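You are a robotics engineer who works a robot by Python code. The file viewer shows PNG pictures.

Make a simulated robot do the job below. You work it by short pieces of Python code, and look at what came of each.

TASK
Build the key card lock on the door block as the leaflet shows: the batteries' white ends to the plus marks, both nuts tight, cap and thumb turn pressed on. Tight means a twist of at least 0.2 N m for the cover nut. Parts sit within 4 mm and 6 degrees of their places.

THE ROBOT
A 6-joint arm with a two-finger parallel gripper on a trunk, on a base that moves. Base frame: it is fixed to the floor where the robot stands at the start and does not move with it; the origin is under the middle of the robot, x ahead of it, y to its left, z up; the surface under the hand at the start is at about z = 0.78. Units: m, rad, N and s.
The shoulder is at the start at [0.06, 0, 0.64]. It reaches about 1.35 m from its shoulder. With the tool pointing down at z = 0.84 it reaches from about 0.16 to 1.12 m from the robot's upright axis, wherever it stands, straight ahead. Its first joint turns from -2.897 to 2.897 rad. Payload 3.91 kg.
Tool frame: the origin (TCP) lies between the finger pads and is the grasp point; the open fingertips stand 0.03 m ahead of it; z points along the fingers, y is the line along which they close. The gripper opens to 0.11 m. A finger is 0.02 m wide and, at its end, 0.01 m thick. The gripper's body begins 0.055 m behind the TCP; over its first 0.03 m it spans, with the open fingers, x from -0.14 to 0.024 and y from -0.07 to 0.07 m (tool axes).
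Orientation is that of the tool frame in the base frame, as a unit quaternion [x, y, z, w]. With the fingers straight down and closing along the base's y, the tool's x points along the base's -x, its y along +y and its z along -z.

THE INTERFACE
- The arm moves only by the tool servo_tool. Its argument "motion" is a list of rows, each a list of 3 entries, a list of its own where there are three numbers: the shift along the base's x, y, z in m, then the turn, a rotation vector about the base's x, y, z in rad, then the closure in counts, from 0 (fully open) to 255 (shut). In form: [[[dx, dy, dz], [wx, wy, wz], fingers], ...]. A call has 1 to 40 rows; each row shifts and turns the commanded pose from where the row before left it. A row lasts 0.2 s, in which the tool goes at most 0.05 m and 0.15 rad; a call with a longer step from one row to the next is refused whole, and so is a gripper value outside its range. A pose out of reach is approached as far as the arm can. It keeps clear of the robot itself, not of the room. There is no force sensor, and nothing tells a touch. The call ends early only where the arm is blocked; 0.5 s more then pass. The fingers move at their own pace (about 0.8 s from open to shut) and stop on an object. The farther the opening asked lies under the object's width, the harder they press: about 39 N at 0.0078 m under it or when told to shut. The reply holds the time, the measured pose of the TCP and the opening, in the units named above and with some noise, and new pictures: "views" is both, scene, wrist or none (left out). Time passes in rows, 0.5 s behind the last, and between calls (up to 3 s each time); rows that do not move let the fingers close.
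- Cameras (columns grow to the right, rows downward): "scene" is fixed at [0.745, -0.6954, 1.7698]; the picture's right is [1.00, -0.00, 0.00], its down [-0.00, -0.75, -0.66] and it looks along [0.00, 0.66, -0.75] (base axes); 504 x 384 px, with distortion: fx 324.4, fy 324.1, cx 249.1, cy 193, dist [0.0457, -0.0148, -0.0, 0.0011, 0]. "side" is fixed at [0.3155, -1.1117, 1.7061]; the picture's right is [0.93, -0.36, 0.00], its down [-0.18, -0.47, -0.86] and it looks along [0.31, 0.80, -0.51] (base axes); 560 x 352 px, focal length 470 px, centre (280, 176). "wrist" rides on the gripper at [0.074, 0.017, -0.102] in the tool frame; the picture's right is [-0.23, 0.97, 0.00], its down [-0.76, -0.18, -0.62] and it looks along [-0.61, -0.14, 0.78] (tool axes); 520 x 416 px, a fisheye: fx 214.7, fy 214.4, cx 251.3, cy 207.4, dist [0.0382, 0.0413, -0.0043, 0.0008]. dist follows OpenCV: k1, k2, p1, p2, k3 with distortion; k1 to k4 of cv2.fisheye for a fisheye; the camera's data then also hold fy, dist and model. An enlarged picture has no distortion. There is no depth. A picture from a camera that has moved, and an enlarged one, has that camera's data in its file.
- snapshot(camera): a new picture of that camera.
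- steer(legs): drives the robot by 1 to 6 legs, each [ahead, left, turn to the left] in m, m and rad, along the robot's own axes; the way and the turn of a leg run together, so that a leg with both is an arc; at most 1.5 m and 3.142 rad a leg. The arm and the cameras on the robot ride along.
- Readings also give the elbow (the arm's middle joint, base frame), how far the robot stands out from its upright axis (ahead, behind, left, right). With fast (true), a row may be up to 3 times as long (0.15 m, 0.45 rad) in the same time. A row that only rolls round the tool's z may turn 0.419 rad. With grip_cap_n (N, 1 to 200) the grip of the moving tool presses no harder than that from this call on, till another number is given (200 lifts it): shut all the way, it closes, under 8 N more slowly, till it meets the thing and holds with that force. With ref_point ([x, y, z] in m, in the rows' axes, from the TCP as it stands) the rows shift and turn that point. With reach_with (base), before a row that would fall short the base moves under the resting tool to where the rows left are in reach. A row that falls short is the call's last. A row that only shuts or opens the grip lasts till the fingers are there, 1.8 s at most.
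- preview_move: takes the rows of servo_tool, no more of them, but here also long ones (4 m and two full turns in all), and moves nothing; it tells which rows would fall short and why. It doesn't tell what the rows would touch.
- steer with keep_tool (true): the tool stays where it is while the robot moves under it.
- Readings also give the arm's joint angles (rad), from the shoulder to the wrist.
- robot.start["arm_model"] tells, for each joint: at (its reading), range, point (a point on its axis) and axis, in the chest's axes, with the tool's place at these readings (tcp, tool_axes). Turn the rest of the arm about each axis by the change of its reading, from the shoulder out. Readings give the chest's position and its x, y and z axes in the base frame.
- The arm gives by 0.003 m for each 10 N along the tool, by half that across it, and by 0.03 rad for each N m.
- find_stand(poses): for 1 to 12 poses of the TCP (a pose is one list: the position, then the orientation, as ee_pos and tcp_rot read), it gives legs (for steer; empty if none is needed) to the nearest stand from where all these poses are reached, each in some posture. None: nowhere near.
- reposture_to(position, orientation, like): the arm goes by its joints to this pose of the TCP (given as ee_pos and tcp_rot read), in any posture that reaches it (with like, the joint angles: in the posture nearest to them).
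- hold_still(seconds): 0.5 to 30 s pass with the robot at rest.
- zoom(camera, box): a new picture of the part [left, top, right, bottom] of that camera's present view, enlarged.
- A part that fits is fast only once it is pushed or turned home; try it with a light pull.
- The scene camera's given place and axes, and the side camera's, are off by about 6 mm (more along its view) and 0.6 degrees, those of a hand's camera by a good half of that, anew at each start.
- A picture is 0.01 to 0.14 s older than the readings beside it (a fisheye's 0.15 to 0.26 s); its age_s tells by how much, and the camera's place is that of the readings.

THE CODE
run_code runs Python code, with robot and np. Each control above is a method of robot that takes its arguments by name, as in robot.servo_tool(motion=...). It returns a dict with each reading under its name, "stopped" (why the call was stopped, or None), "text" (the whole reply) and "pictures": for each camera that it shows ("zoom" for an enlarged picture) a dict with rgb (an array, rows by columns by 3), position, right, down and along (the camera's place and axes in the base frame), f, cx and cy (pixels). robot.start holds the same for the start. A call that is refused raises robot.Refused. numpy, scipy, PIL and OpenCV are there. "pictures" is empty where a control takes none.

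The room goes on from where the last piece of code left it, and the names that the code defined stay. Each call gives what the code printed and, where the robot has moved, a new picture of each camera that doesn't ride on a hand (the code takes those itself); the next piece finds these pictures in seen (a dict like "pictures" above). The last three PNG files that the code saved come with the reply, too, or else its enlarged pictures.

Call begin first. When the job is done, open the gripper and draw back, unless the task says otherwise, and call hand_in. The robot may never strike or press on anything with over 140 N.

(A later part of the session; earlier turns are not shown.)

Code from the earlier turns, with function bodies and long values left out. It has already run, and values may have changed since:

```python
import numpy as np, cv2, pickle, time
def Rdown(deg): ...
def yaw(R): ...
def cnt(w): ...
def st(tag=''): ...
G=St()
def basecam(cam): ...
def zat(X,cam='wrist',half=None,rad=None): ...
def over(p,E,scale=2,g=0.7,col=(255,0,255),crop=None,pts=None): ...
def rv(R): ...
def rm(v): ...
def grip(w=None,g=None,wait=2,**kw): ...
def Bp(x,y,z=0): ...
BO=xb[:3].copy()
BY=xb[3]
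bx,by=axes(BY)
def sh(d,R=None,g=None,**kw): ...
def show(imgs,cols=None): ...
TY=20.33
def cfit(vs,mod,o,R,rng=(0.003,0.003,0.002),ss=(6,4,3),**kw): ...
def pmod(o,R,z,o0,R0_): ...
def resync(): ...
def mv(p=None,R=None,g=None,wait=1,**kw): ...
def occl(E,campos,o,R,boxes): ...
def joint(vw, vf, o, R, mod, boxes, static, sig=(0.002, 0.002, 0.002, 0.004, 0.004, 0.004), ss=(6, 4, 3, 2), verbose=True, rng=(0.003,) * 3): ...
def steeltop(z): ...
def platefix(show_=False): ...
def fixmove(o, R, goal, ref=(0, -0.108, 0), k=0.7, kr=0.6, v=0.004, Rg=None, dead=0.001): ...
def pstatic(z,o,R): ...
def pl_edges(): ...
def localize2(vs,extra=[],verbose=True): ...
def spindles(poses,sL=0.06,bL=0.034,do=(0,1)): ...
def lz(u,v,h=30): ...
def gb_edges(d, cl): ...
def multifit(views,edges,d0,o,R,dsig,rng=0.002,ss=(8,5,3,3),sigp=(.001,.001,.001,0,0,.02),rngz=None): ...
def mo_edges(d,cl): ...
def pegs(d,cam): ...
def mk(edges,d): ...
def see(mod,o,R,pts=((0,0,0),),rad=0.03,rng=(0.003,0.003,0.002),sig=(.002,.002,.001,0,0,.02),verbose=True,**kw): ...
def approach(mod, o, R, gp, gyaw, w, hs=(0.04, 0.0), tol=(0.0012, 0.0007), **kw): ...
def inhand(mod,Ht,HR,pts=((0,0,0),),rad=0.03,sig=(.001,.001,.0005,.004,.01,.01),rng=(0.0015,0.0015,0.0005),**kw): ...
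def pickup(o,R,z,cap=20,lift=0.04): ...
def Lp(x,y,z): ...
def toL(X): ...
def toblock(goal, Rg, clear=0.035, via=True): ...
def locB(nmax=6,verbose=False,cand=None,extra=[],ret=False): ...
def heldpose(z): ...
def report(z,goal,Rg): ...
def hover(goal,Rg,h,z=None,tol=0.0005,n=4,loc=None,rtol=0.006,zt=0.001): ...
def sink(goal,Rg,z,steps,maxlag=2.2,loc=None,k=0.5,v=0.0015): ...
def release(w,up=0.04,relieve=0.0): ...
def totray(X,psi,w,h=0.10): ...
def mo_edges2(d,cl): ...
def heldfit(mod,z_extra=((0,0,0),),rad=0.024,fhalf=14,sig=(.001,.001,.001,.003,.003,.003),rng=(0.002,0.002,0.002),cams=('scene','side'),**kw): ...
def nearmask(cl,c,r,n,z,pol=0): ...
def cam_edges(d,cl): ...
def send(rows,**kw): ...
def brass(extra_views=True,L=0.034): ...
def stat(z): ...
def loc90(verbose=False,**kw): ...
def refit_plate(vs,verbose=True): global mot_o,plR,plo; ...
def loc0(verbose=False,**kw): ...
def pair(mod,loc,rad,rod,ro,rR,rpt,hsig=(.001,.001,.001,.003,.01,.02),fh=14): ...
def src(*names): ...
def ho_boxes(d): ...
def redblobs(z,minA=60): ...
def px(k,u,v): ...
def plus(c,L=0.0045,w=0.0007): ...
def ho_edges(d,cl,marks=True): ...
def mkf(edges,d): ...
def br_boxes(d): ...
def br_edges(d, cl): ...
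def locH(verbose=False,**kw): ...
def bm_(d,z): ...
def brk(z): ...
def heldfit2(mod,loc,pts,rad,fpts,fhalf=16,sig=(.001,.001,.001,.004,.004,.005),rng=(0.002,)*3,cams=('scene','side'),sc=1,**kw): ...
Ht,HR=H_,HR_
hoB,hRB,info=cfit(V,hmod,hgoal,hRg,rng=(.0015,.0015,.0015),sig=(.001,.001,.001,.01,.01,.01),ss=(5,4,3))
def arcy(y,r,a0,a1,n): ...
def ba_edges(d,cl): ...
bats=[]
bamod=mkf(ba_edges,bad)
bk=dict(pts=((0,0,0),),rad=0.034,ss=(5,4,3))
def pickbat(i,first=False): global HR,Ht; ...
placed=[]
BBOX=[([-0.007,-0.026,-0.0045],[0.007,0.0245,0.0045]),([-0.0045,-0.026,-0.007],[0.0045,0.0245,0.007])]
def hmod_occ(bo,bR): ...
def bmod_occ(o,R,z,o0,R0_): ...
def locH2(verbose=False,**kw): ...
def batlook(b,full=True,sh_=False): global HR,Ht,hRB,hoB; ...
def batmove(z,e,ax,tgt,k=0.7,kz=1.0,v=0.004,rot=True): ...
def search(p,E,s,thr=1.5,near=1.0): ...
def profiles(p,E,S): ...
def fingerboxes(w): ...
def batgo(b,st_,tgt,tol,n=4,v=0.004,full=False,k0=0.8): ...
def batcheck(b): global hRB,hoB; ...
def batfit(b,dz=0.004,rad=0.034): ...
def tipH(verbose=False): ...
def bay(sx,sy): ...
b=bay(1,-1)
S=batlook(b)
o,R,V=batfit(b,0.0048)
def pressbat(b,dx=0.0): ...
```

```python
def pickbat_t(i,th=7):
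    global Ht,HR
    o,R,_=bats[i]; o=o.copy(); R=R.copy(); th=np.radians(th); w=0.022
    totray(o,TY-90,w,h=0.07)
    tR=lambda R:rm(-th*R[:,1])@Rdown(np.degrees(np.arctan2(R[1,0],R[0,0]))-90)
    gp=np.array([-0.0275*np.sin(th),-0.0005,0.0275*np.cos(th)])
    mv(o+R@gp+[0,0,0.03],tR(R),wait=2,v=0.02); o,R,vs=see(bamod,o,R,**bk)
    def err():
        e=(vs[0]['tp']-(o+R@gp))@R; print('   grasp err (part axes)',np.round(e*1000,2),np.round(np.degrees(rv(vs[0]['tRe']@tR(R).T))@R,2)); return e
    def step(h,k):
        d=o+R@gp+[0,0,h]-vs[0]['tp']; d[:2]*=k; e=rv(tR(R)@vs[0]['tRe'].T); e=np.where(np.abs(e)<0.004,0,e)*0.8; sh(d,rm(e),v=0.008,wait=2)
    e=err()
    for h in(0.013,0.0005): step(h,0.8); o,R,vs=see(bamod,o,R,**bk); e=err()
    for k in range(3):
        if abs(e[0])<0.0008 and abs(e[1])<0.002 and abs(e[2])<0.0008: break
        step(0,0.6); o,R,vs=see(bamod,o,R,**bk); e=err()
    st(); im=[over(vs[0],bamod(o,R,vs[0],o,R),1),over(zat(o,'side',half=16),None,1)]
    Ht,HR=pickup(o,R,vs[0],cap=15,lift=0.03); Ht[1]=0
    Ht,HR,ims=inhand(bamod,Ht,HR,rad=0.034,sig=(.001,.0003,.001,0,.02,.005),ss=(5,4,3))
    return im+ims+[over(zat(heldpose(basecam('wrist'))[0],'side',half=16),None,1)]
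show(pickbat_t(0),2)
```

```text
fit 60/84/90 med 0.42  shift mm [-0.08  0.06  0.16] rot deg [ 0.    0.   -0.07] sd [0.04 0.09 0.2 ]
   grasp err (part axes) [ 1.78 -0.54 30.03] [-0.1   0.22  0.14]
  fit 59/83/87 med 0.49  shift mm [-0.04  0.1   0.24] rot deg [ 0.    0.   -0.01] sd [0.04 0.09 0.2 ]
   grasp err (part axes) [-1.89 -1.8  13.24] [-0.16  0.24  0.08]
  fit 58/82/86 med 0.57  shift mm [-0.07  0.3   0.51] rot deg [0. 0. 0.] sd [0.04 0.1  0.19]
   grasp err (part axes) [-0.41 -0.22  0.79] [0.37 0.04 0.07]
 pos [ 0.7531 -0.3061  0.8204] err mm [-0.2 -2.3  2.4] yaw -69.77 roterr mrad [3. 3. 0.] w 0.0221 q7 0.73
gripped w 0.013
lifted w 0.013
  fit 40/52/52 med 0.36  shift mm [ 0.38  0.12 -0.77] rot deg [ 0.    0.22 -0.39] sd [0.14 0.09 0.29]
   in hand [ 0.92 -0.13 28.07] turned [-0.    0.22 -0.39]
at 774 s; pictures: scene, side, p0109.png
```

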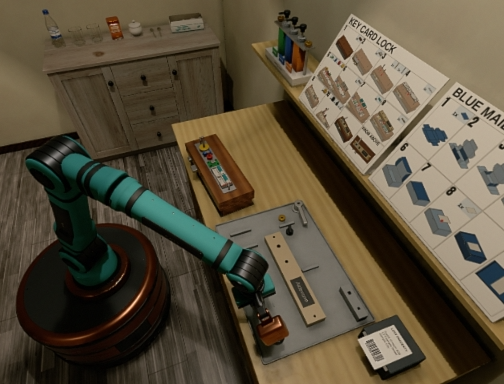

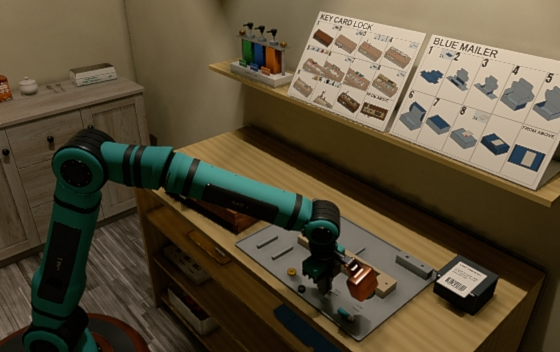

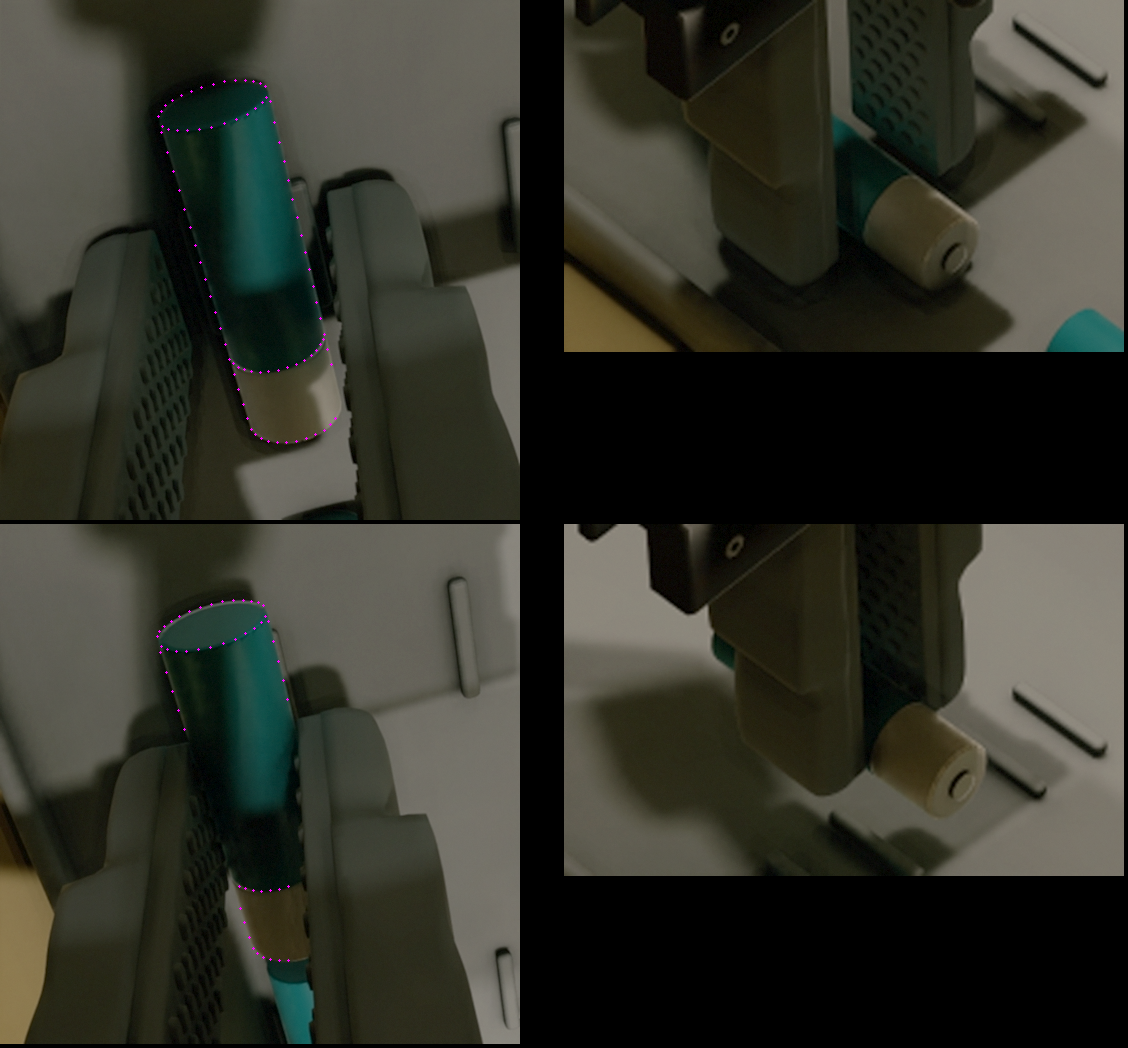

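```python
def toblock_t(goal,tR,clear):
    p=np.array(goal)-tR@Ht+[0,0,clear]; resync(); zs=BO[2]+0.072+0.03+0.05
    mv([G.pos[0],G.pos[1],zs],G.cR,v=0.04); mv([(G.pos[0]+p[0])/2,(G.pos[1]+p[1])/2,zs],tR,w=0.14); mv([p[0],p[1],zs],tR,w=0.14); mv(p,tR,v=0.02,wait=2)
def tiltR(th): return rm(-np.radians(th)*hRB[:,1])@Rdown(np.degrees(np.arctan2(hRB[1,0],hRB[0,0]))-90)
G.heldbox=BBOX
b=bay(-1,1); toblock_t(hoB+hRB@b,tiltR(12),0.03)
S=batlook(b)
S=batgo(b,S,(0,-0.6,14),(0.7,0.7,1.5),v=0.006,full=True)
S=batlook(b,sh_=True)
```

```text
bat-seat [ 3.2   0.43 29.7 ] pitch 0.08 yaw -0.19 Ht [ 0.86 -0.14 28.3 ] holder [  -1.24 -184.67] 0.01 lag 1.9 inl 93 67
  bat-seat [ 0.25 -0.32 14.38] pitch 0.68 yaw -0.16 Ht [ 1.03 -0.12 27.79] holder [  -1.26 -184.65] 0.04 lag 1.8 inl 104 68
  bat-seat [ 0.28 -0.39 14.26] pitch 0.19 yaw -0.31 Ht [ 0.97 -0.12 27.92] holder [  -1.27 -184.64] 0.04 lag 1.8 inl 100 66
at 784 s; pictures: scene, side, p0110.png
```

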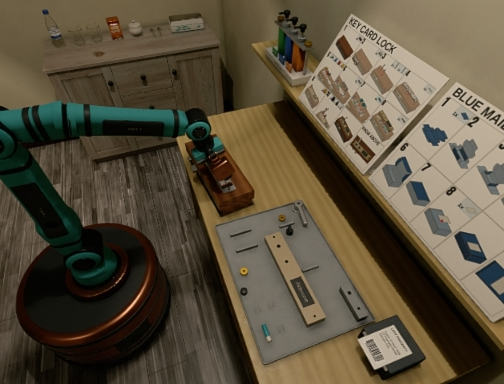

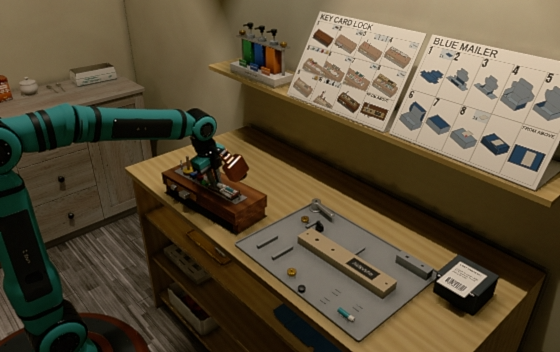

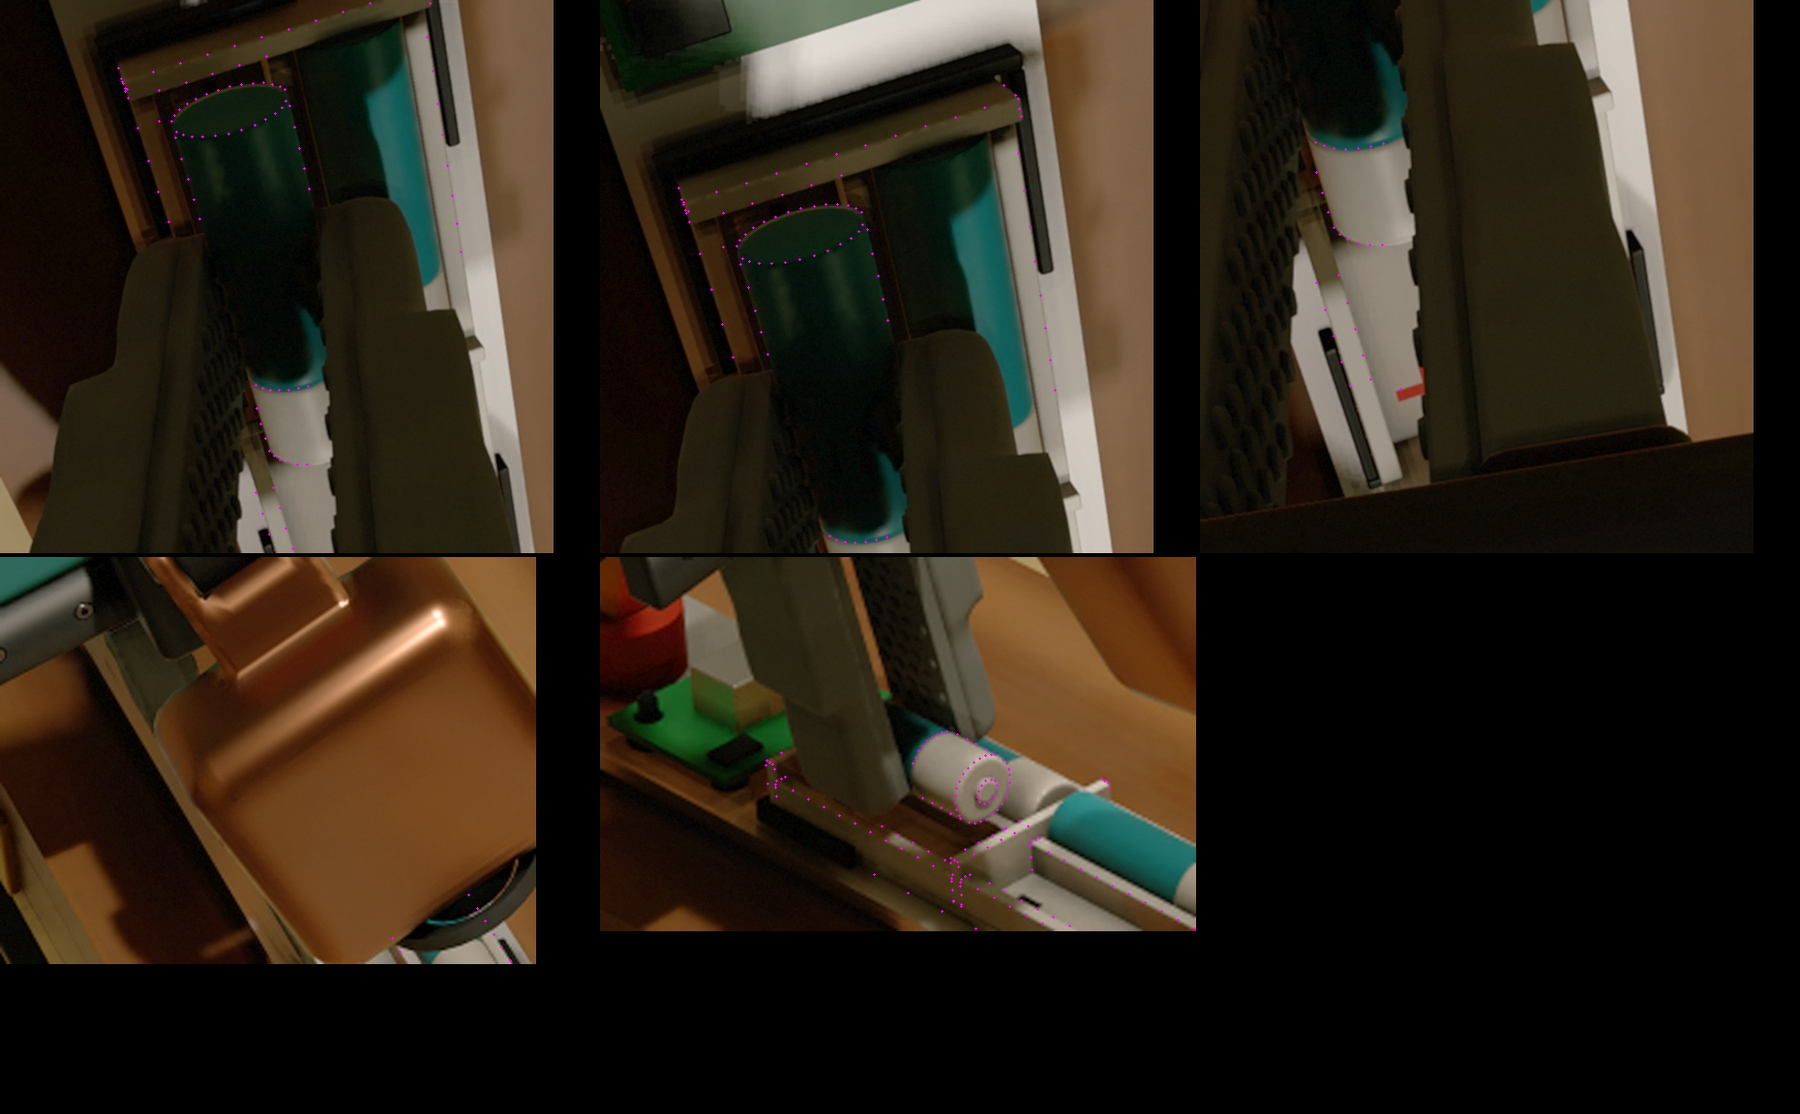

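```python
S=batgo(b,S,(0,-0.5,9.2),(0.8,0.9,1.2),v=0.002,full=True)
S=batgo(b,S,(0,0,8.3),(0.6,0.45,1.4),v=0.002,full=True)
batmove(*S,(0,0.0,0.0063),k=0.6,v=0.0015); S=batlook(b)
batmove(*S,(0,0.0,0.005),k=0.6,v=0.0015); S=batlook(b,sh_=True)
```

```text
bat-seat [-0.35 -0.05  8.36] pitch -0.08 yaw -0.19 Ht [ 0.95 -0.08 27.91] holder [  -1.3  -184.62] 0.06 lag 1.0 inl 92 59
  bat-seat [-0.2  -0.27  6.71] pitch 0.15 yaw 0.03 Ht [ 0.83 -0.09 27.99] holder [  -0.91 -184.71] -0.07 lag 1.5 inl 99 60
  bat-seat [-0.23 -0.43  5.5 ] pitch -0.06 yaw 0.01 Ht [ 0.63 -0.14 28.27] holder [  -1.19 -184.65] -0.02 lag 2.2 inl 88 47
at 788 s; pictures: scene, side, p0111.png
```

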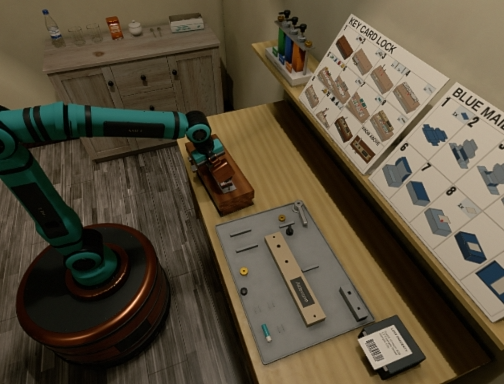

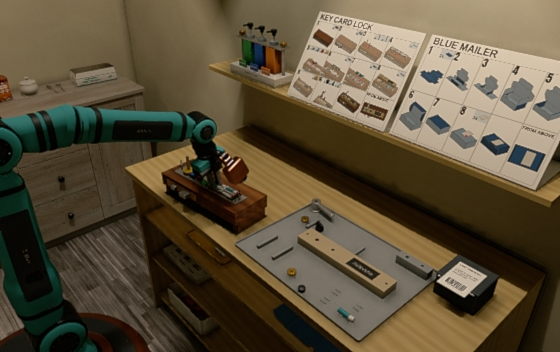

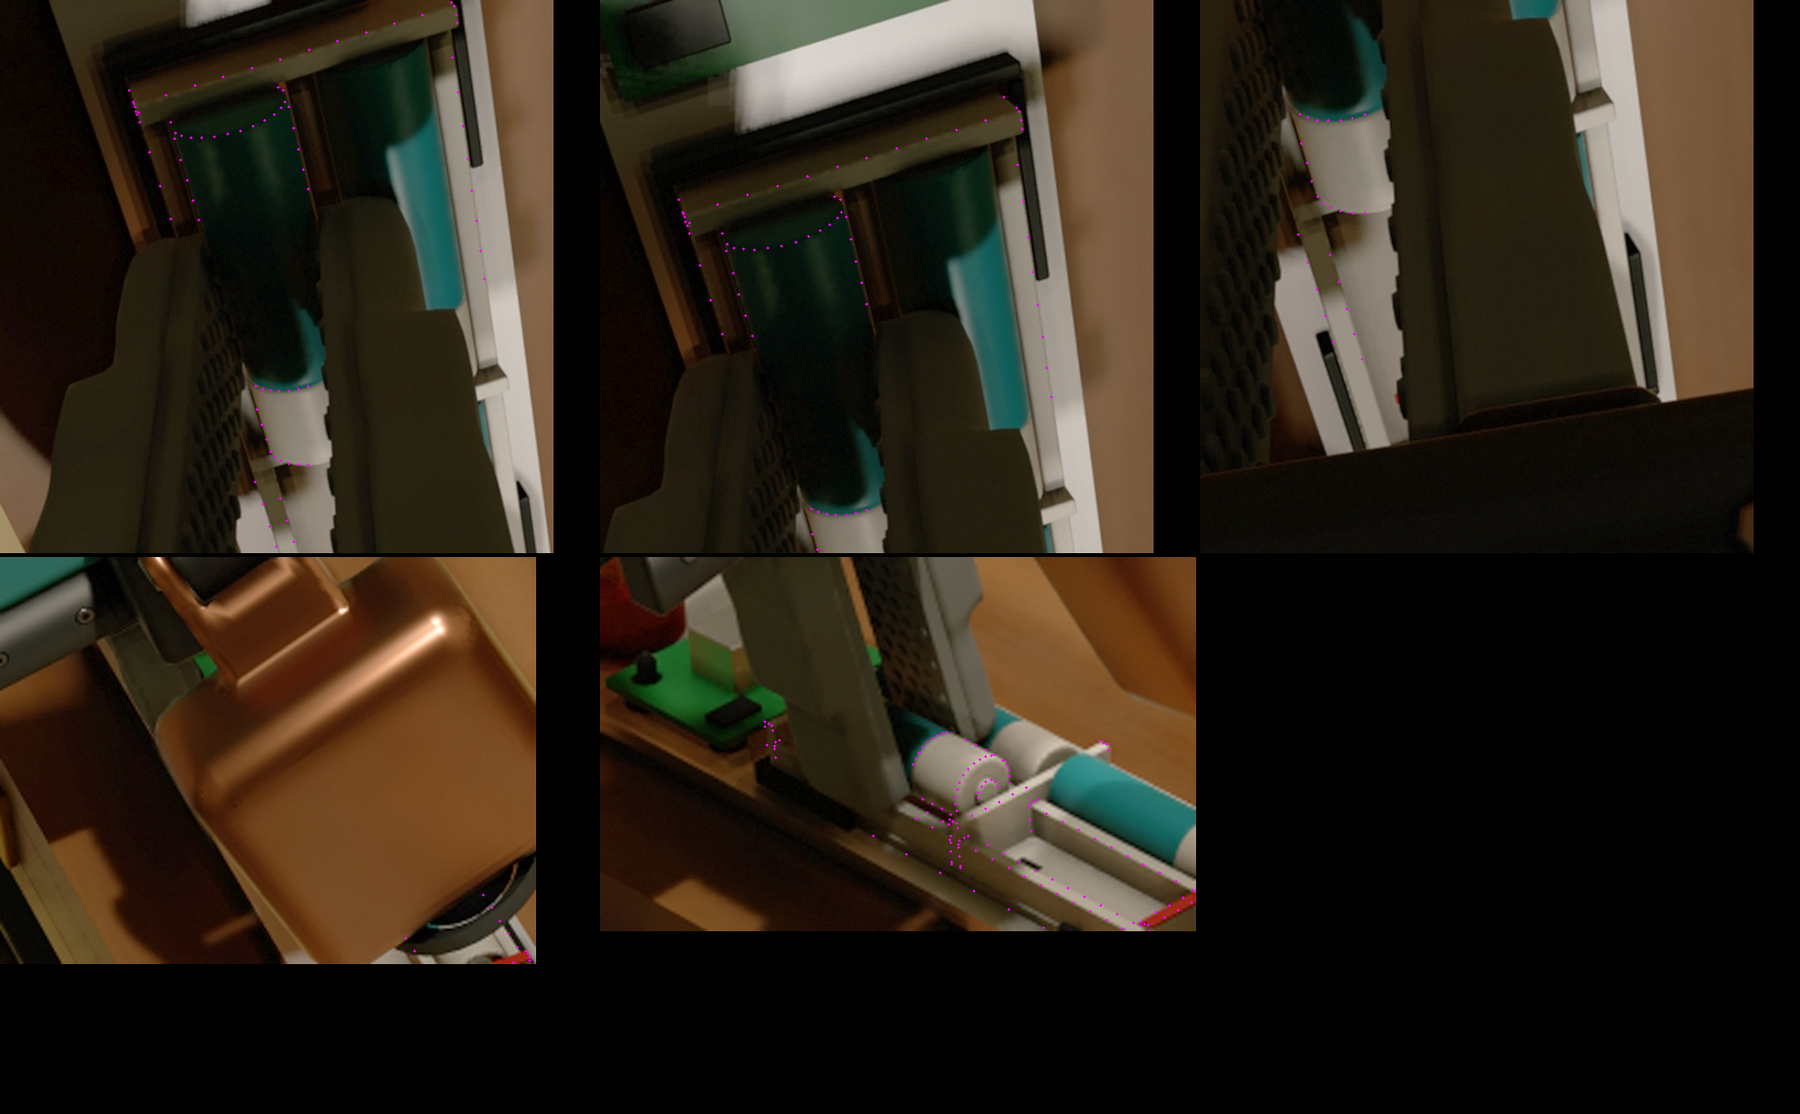

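```python
def rel_t():
    grip(0.018,wait=2); sh(-0.012*G.cR[:,2],v=0.004,wait=0); sh([0,0,0.028],v=0.015,wait=0); G.heldbox=None
    Rl=Rdown(yaw(G.cR)); tip=G.cR@[0,0,0.03]; sh(tip-Rl@[0,0,0.03],Rl@G.cR.T,wait=2)
rel_t()
o,R,V=batfit(b,0.005)
show([over(v,bmod_occ(o,R,v,o,R),1.1,0.5) for v in V],3)
```

```text
loc 125/197 med 0.30 corr [-0.17 -0.4   1.18 -0.34 -1.3   0.65] tool in B [ -13.18 -159.08   87.02] [  0.13   0.05 -90.12]
  fit 127/187/199 med 0.71  shift mm [ 0.01 -0.09  0.3 ] rot deg [0.19 0.   0.68] sd [0.03 0.04 0.05]
  bat-seat [ 0.31 -0.53  5.8 ] pitch 0.17 yaw 0.68
at 798 s; pictures: scene, side, p0112.png
```

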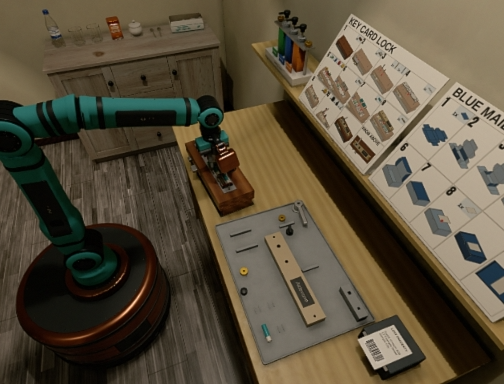

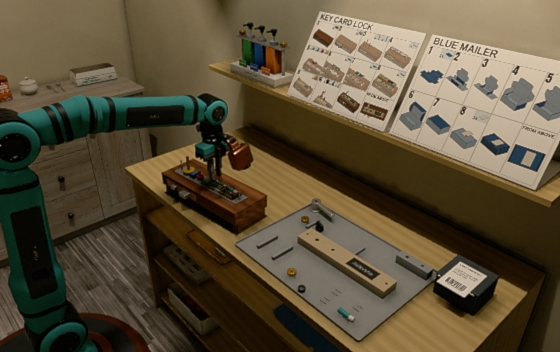

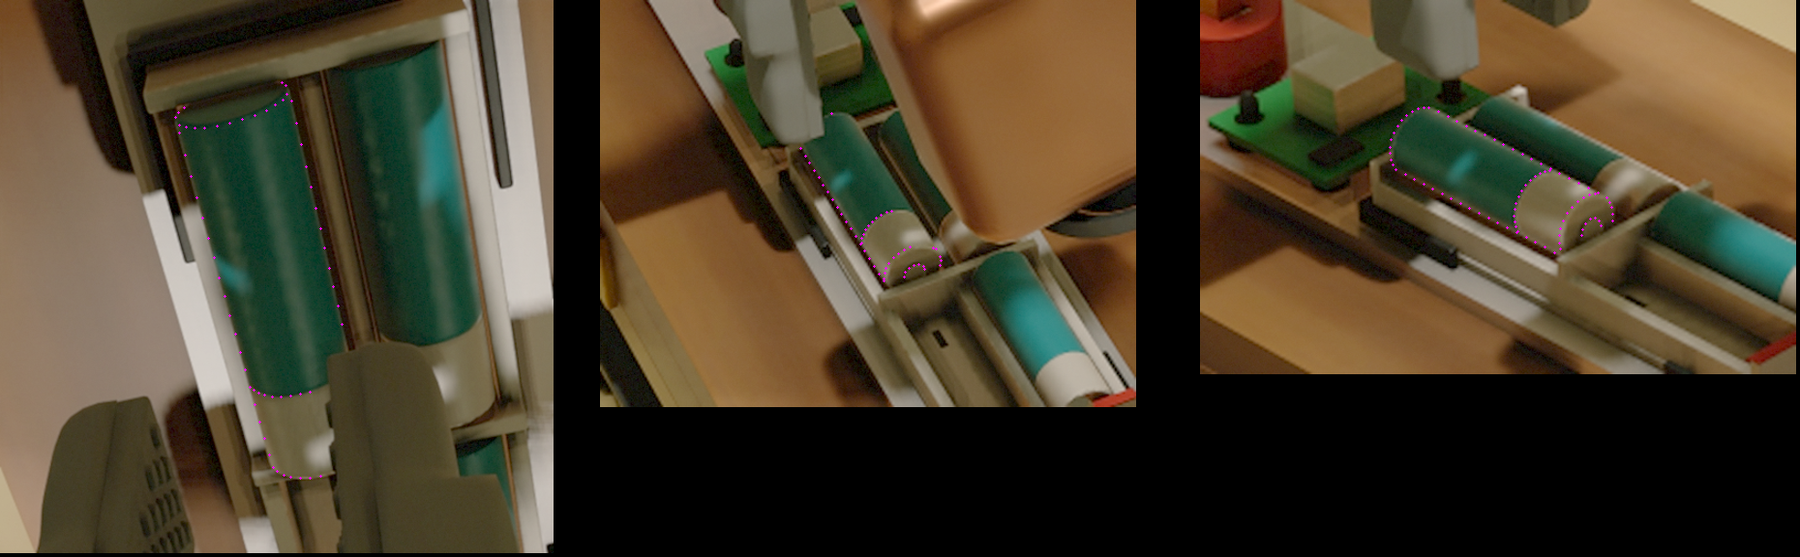

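```python
ims=pressbat(b)
show(ims,3)
assert True
show(pickbat_t(2),2)
```

```text
tip in holder [-11.9   25.48  51.99] lag 1.3 read z 50.7
   tip in holder [-8.23 27.6  25.37] lag -0.3 read z 24.5
   tip in holder [-8.17 27.64 24.21] lag 1.4 read z 21.8
   tip in holder [-8.4  27.65 22.72] lag 2.9 read z 22.2
   tip in holder [-8.57 27.25 20.61] lag 3.8 read z 21.0
   tip in holder [-8.62 27.7  17.51] lag 2.7 read z 18.4
   tip in holder [-8.16 28.5  16.33] lag 3.5 read z 15.8
   tip in holder [-8.26 28.46 16.4 ] lag 5.1 read z 15.6
   tip in holder [-8.21 28.41 16.24] lag 6.5 read z 15.6
  placed: bat-seat [-0.07 -0.3   0.36] pitch -0.29 yaw -0.09 holder [  -0.32 -184.87] 0.46 99
mv: off by [-0.3 -0.6 -4.7] - resync
  fit 70/85/90 med 0.34  shift mm [ 0.06 -0.05 -0.17] rot deg [ 0.    0.   -0.19] sd [0.04 0.09 0.21]
   grasp err (part axes) [-0.01  0.63 34.63] [-0.13  0.23  0.03]
  fit 57/86/90 med 0.46  shift mm [0.02 0.   0.15] rot deg [0.   0.   0.15] sd [0.04 0.09 0.18]
   grasp err (part axes) [ 1.38 -0.09 12.5 ] [-0.13  0.21 -0.04]
  fit 60/89/89 med 0.44  shift mm [ 0.06 -0.04  0.04] rot deg [0.   0.   0.03] sd [0.03 0.08 0.16]
   grasp err (part axes) [ 0.54 -0.28 -0.78] [-0.07  0.29 -0.07]
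 pos [ 0.7797 -0.3761  0.8189] err mm [0.9 0.6 4.6] yaw -69.93 roterr mrad [-3.  2. -3.] w 0.0219 q7 0.68
gripped w 0.0127
lifted w 0.0127
  fit 35/52/52 med 0.37  shift mm [-0.04  0.01  0.18] rot deg [ 0.   -0.06 -0.14] sd [0.14 0.07 0.27]
   in hand [ 0.28  0.01 27.34] turned [ 0.   -0.06 -0.14]
at 841 s; pictures: scene, side, p0113.png, p0114.png
```

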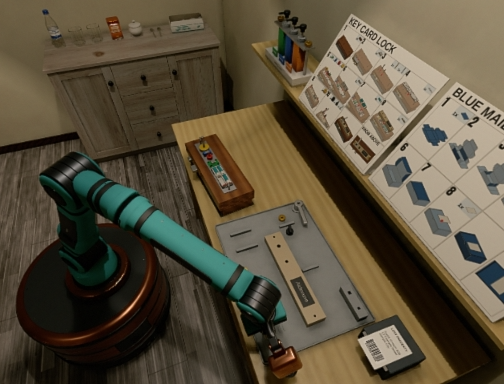

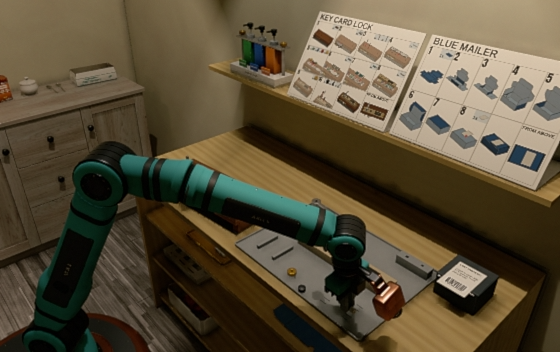

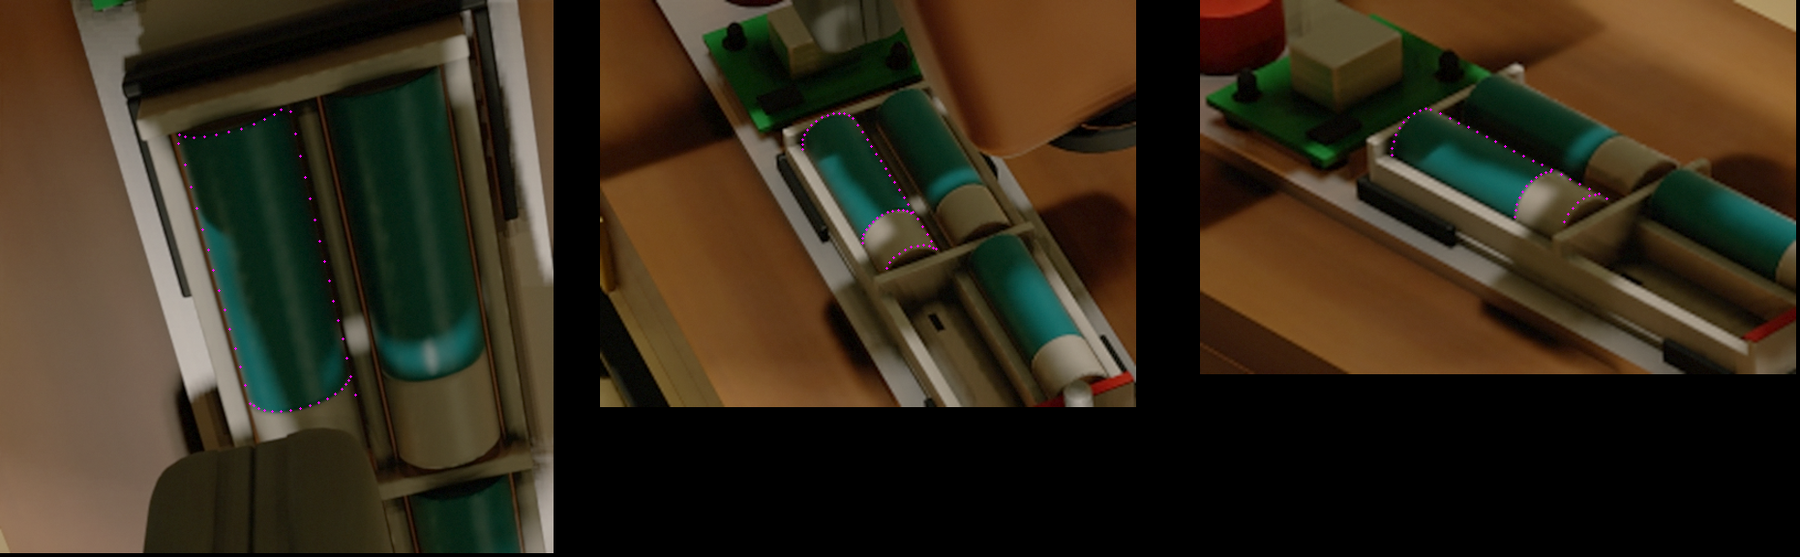

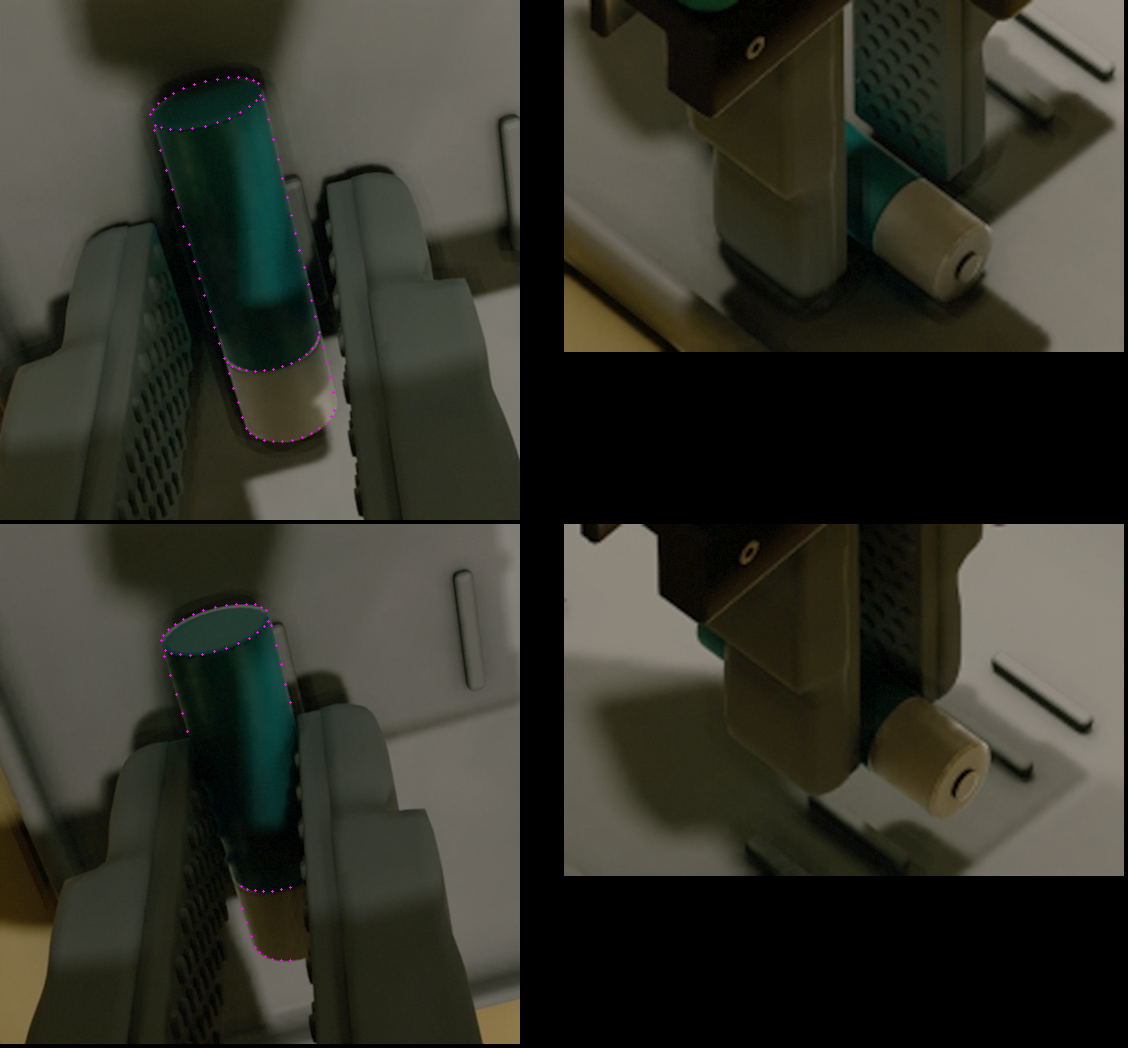

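```python
G.heldbox=BBOX
b=bay(-1,-1); toblock_t(hoB+hRB@b,tiltR(12.3),0.03)
S=batlook(b)
S=batgo(b,S,(0,-0.6,14),(0.7,0.7,1.5),v=0.006,full=True)
S=batgo(b,S,(0,-0.5,9.4),(0.8,0.9,1.2),v=0.002,full=True)
S=batgo(b,S,(0,0,8.5),(0.6,0.45,1.4),v=0.002,full=True)
batmove(*S,(0,0.0,0.0065),k=0.6,v=0.0015); S=batlook(b,sh_=True)
```

```text
bat-seat [-0.07  0.54 31.38] pitch -0.33 yaw -0.05 Ht [ 0.   -0.07 27.8 ] holder [  -0.34 -184.39] 0.47 lag 3.9 inl 118 77
  bat-seat [-0.45  0.25 14.18] pitch -0.51 yaw -0.11 Ht [ 0.03 -0.15 27.78] holder [  -0.49 -184.57] 0.5 lag 4.0 inl 105 68
  bat-seat [-0.44 -0.   14.04] pitch -0.78 yaw 0.11 Ht [-0.05 -0.02 27.88] holder [  -0.32 -184.61] 0.56 lag 4.1 inl 94 62
  bat-seat [0.06 0.1  9.06] pitch -0.44 yaw 0.02 Ht [ 0.21 -0.07 27.34] holder [  -0.38 -184.47] 0.47 lag 3.2 inl 88 61
  bat-seat [ 0.56 -0.39  7.1 ] pitch 0.26 yaw -0.03 Ht [ 0.21 -0.14 27.53] holder [  -0.44 -184.6 ] 0.48 lag 4.0 inl 101 60
at 855 s; pictures: scene, side, p0115.png
```

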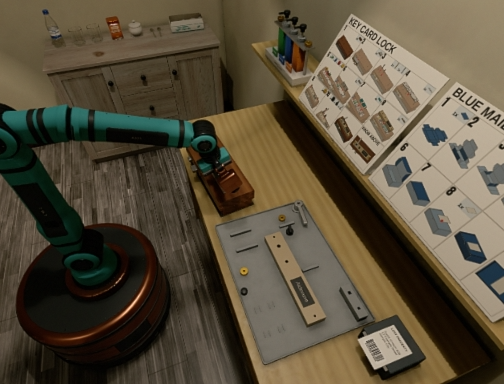

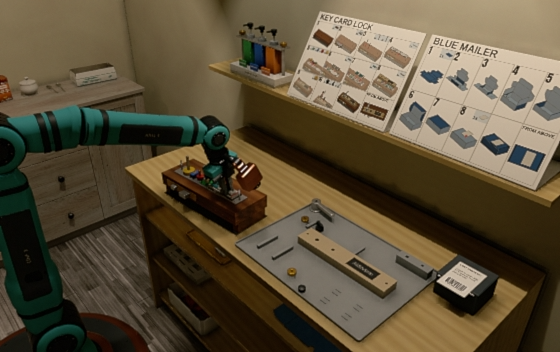

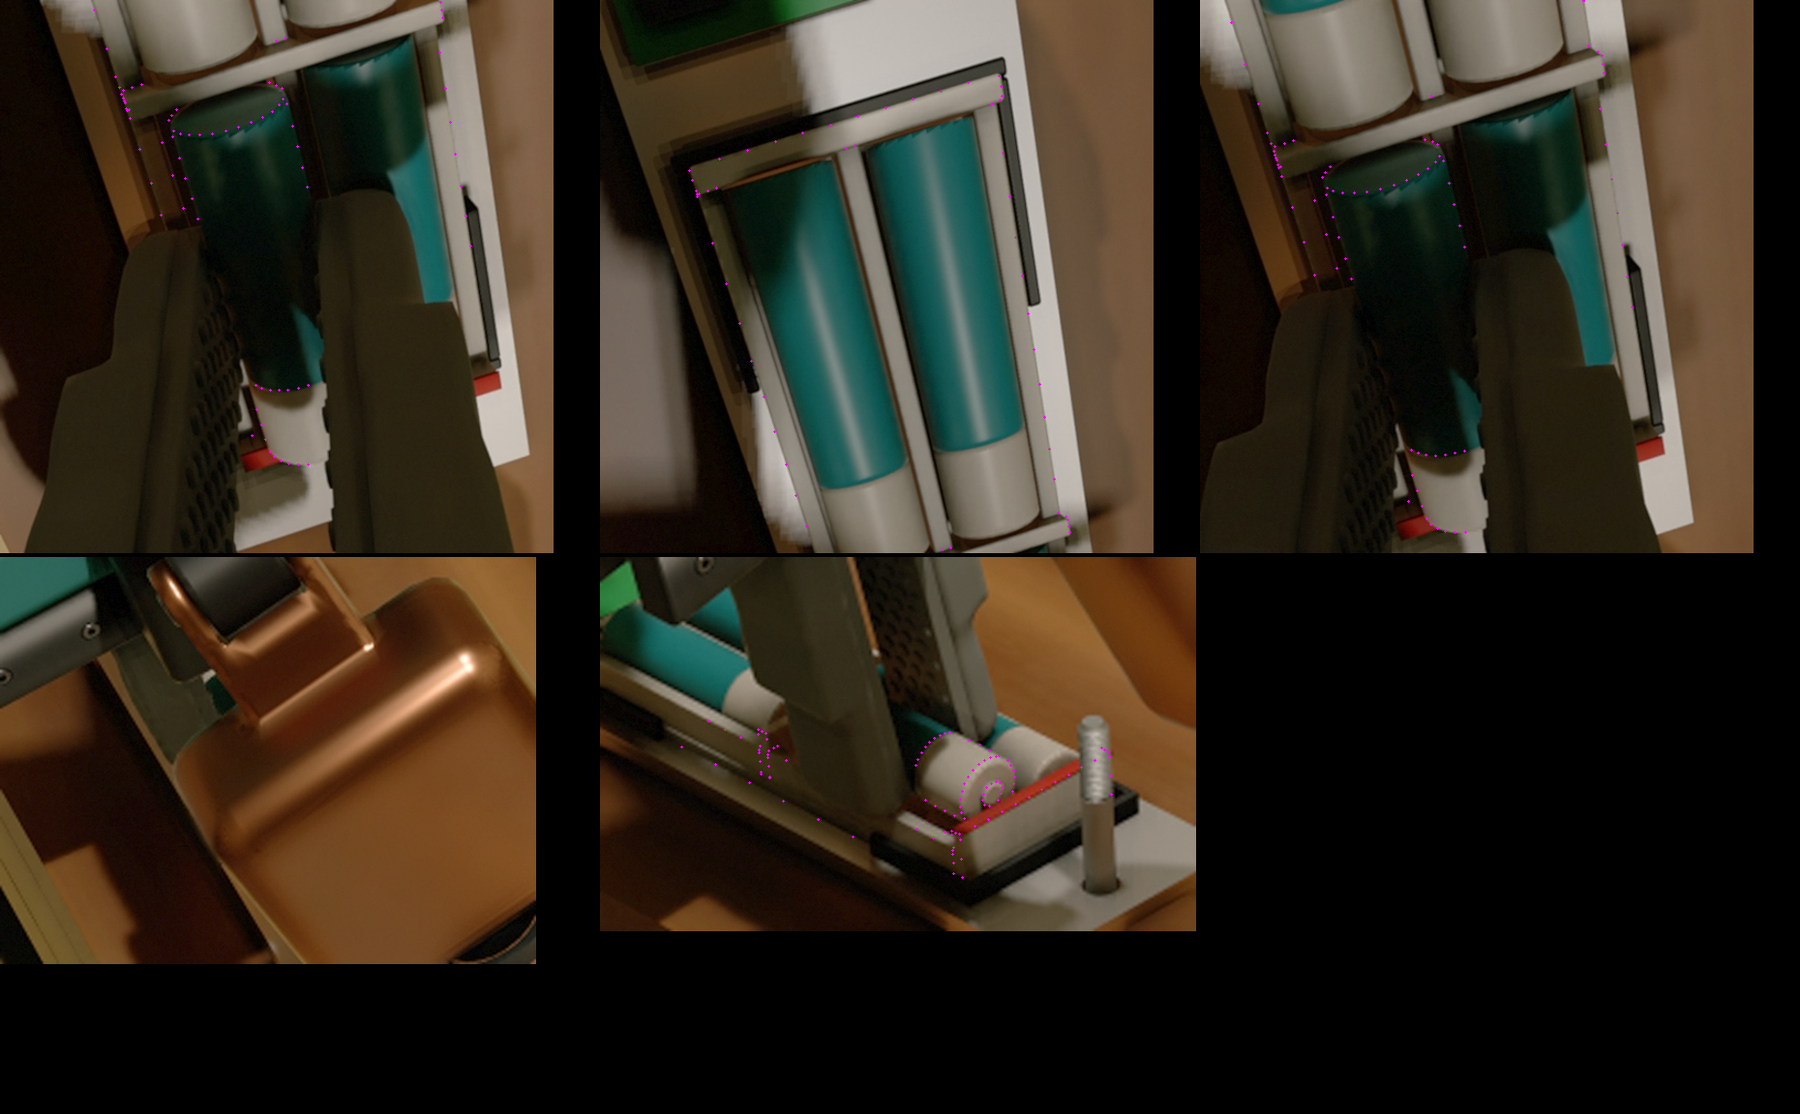

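```python
batmove(*S,(0,0.0002,0.0054),k=0.7,v=0.0015); S=batlook(b)
assert S[1][2]<0.0066
rel_t()
o,R,V=batfit(b,0.0055)
show([over(v,bmod_occ(o,R,v,o,R),1.1,0.5) for v in V],3)
```

```text
bat-seat [-0.28 -0.13  6.3 ] pitch 1.10 yaw -0.05 Ht [ 0.25 -0.01 27.22] holder [  -0.68 -184.59] 0.44 lag 4.5 inl 90 63
  loc 230/308 med 0.26 corr [-0.05  0.28 -0.11  1.18 -0.62 -0.79] tool in B [ -11.35 -211.29   86.51] [  0.12  -0.18 -89.98]
  fit 125/178/194 med 0.55  shift mm [ 0.02 -0.08  0.11] rot deg [ 0.7   0.   -0.46] sd [0.03 0.05 0.05]
  bat-seat [ 0.99 -0.31  6.35] pitch 0.62 yaw -0.46
at 865 s; pictures: scene, side, p0116.png
```

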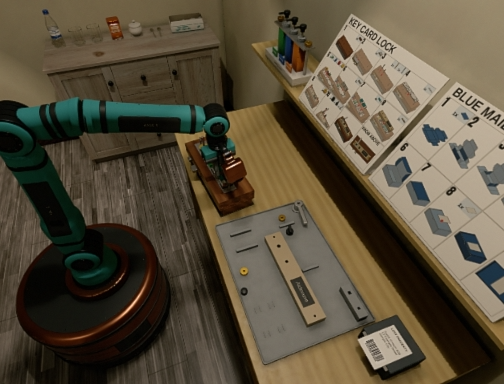

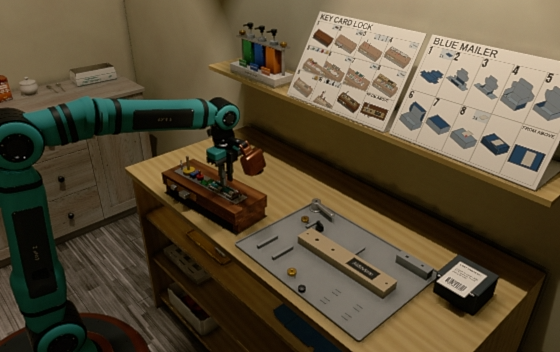

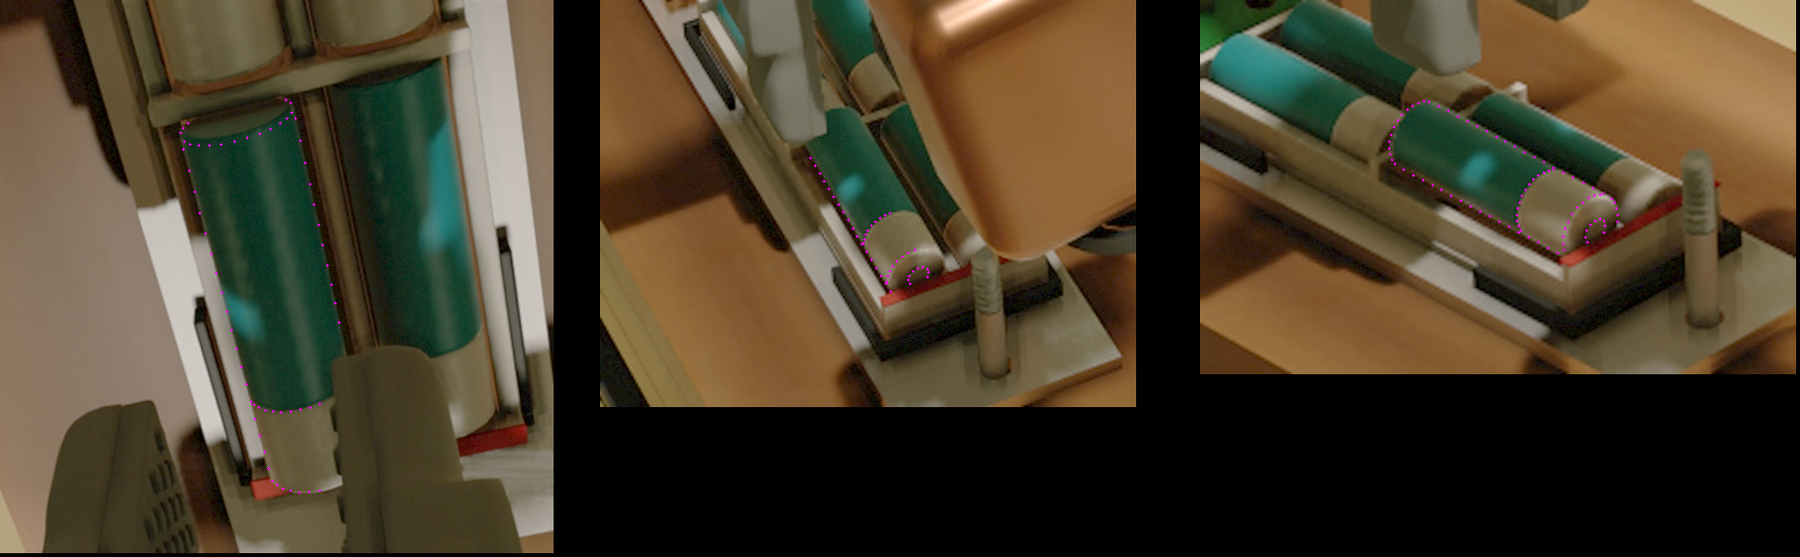

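```python
ims=pressbat(b)
mv(Bp(-0.0,-0.25,0.125),BY-90,g=cnt(0.05),wait=2)
vs,ex=locH2(True,ret=True,extra=[zat(hoB+by*0.028,rad=0.036),zat(hoB-by*0.028,rad=0.036)])
mv(Bp(0.06,-0.2,0.16),BY-90,wait=2)
F=[zat(hoB+by*y,c,half=16) for c in('scene','side') for y in(0.028,-0.028)]
allp=list(placed)
for bb in allp:
    placed[:]=[q for q in allp if q is not bb]
    o,R,i2=cfit(ex+F,bmod_occ,hoB+hRB@bb,hRB,rng=(0.001,0.001,0.002),sig=(.0005,.001,.001,.03,.0001,.01),ss=(5,4,3),verbose=False); ax=hRB.T@R[:,1]
    print(np.round(((o-hoB)@hRB-bb)*1000,2),'pitch %.2f'%np.degrees(ax[2]),i2['inl'])
placed[:]=allp
show([over(v,None,1.1) for v in ex+F],3)
```

```text
tip in holder [-10.82 -26.72  51.61] lag 3.6 read z 51.6
   tip in holder [ -7.88 -27.25  26.09] lag 2.7 read z 25.4
   tip in holder [ -9.19 -26.51  23.14] lag 3.3 read z 23.2
   tip in holder [ -9.23 -26.6   22.23] lag 5.4 read z 22.3
   tip in holder [ -9.26 -26.66  20.63] lag 6.8 read z 18.8
   tip in holder [ -8.64 -26.58  18.07] lag 6.2 read z 16.6
   tip in holder [ -8.66 -26.55  16.49] lag 6.6 read z 17.8
   tip in holder [ -8.66 -26.6   16.42] lag 8.1 read z 17.6
   tip in holder [ -8.58 -26.6   16.19] lag 9.3 read z 17.5
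  placed: bat-seat [1.65 0.48 0.24] pitch 1.08 yaw 0.36 holder [  -0.87 -184.99] 1.12 87
  loc 128/130 med 0.12 corr [-0.92  0.66 -1.06  0.17 -0.09  0.05] tool in B [  -1.68 -246.63  125.74] [ -0.11  -0.06 -89.96]
[2.25 0.73 0.51] pitch 3.37 150
[ 1.66  0.29 -0.14] pitch 0.01 167
[2.25 0.81 0.41] pitch 2.81 146
[ 1.67  0.55 -0.28] pitch 0.24 177
at 891 s; pictures: scene, side, p0117.png
```

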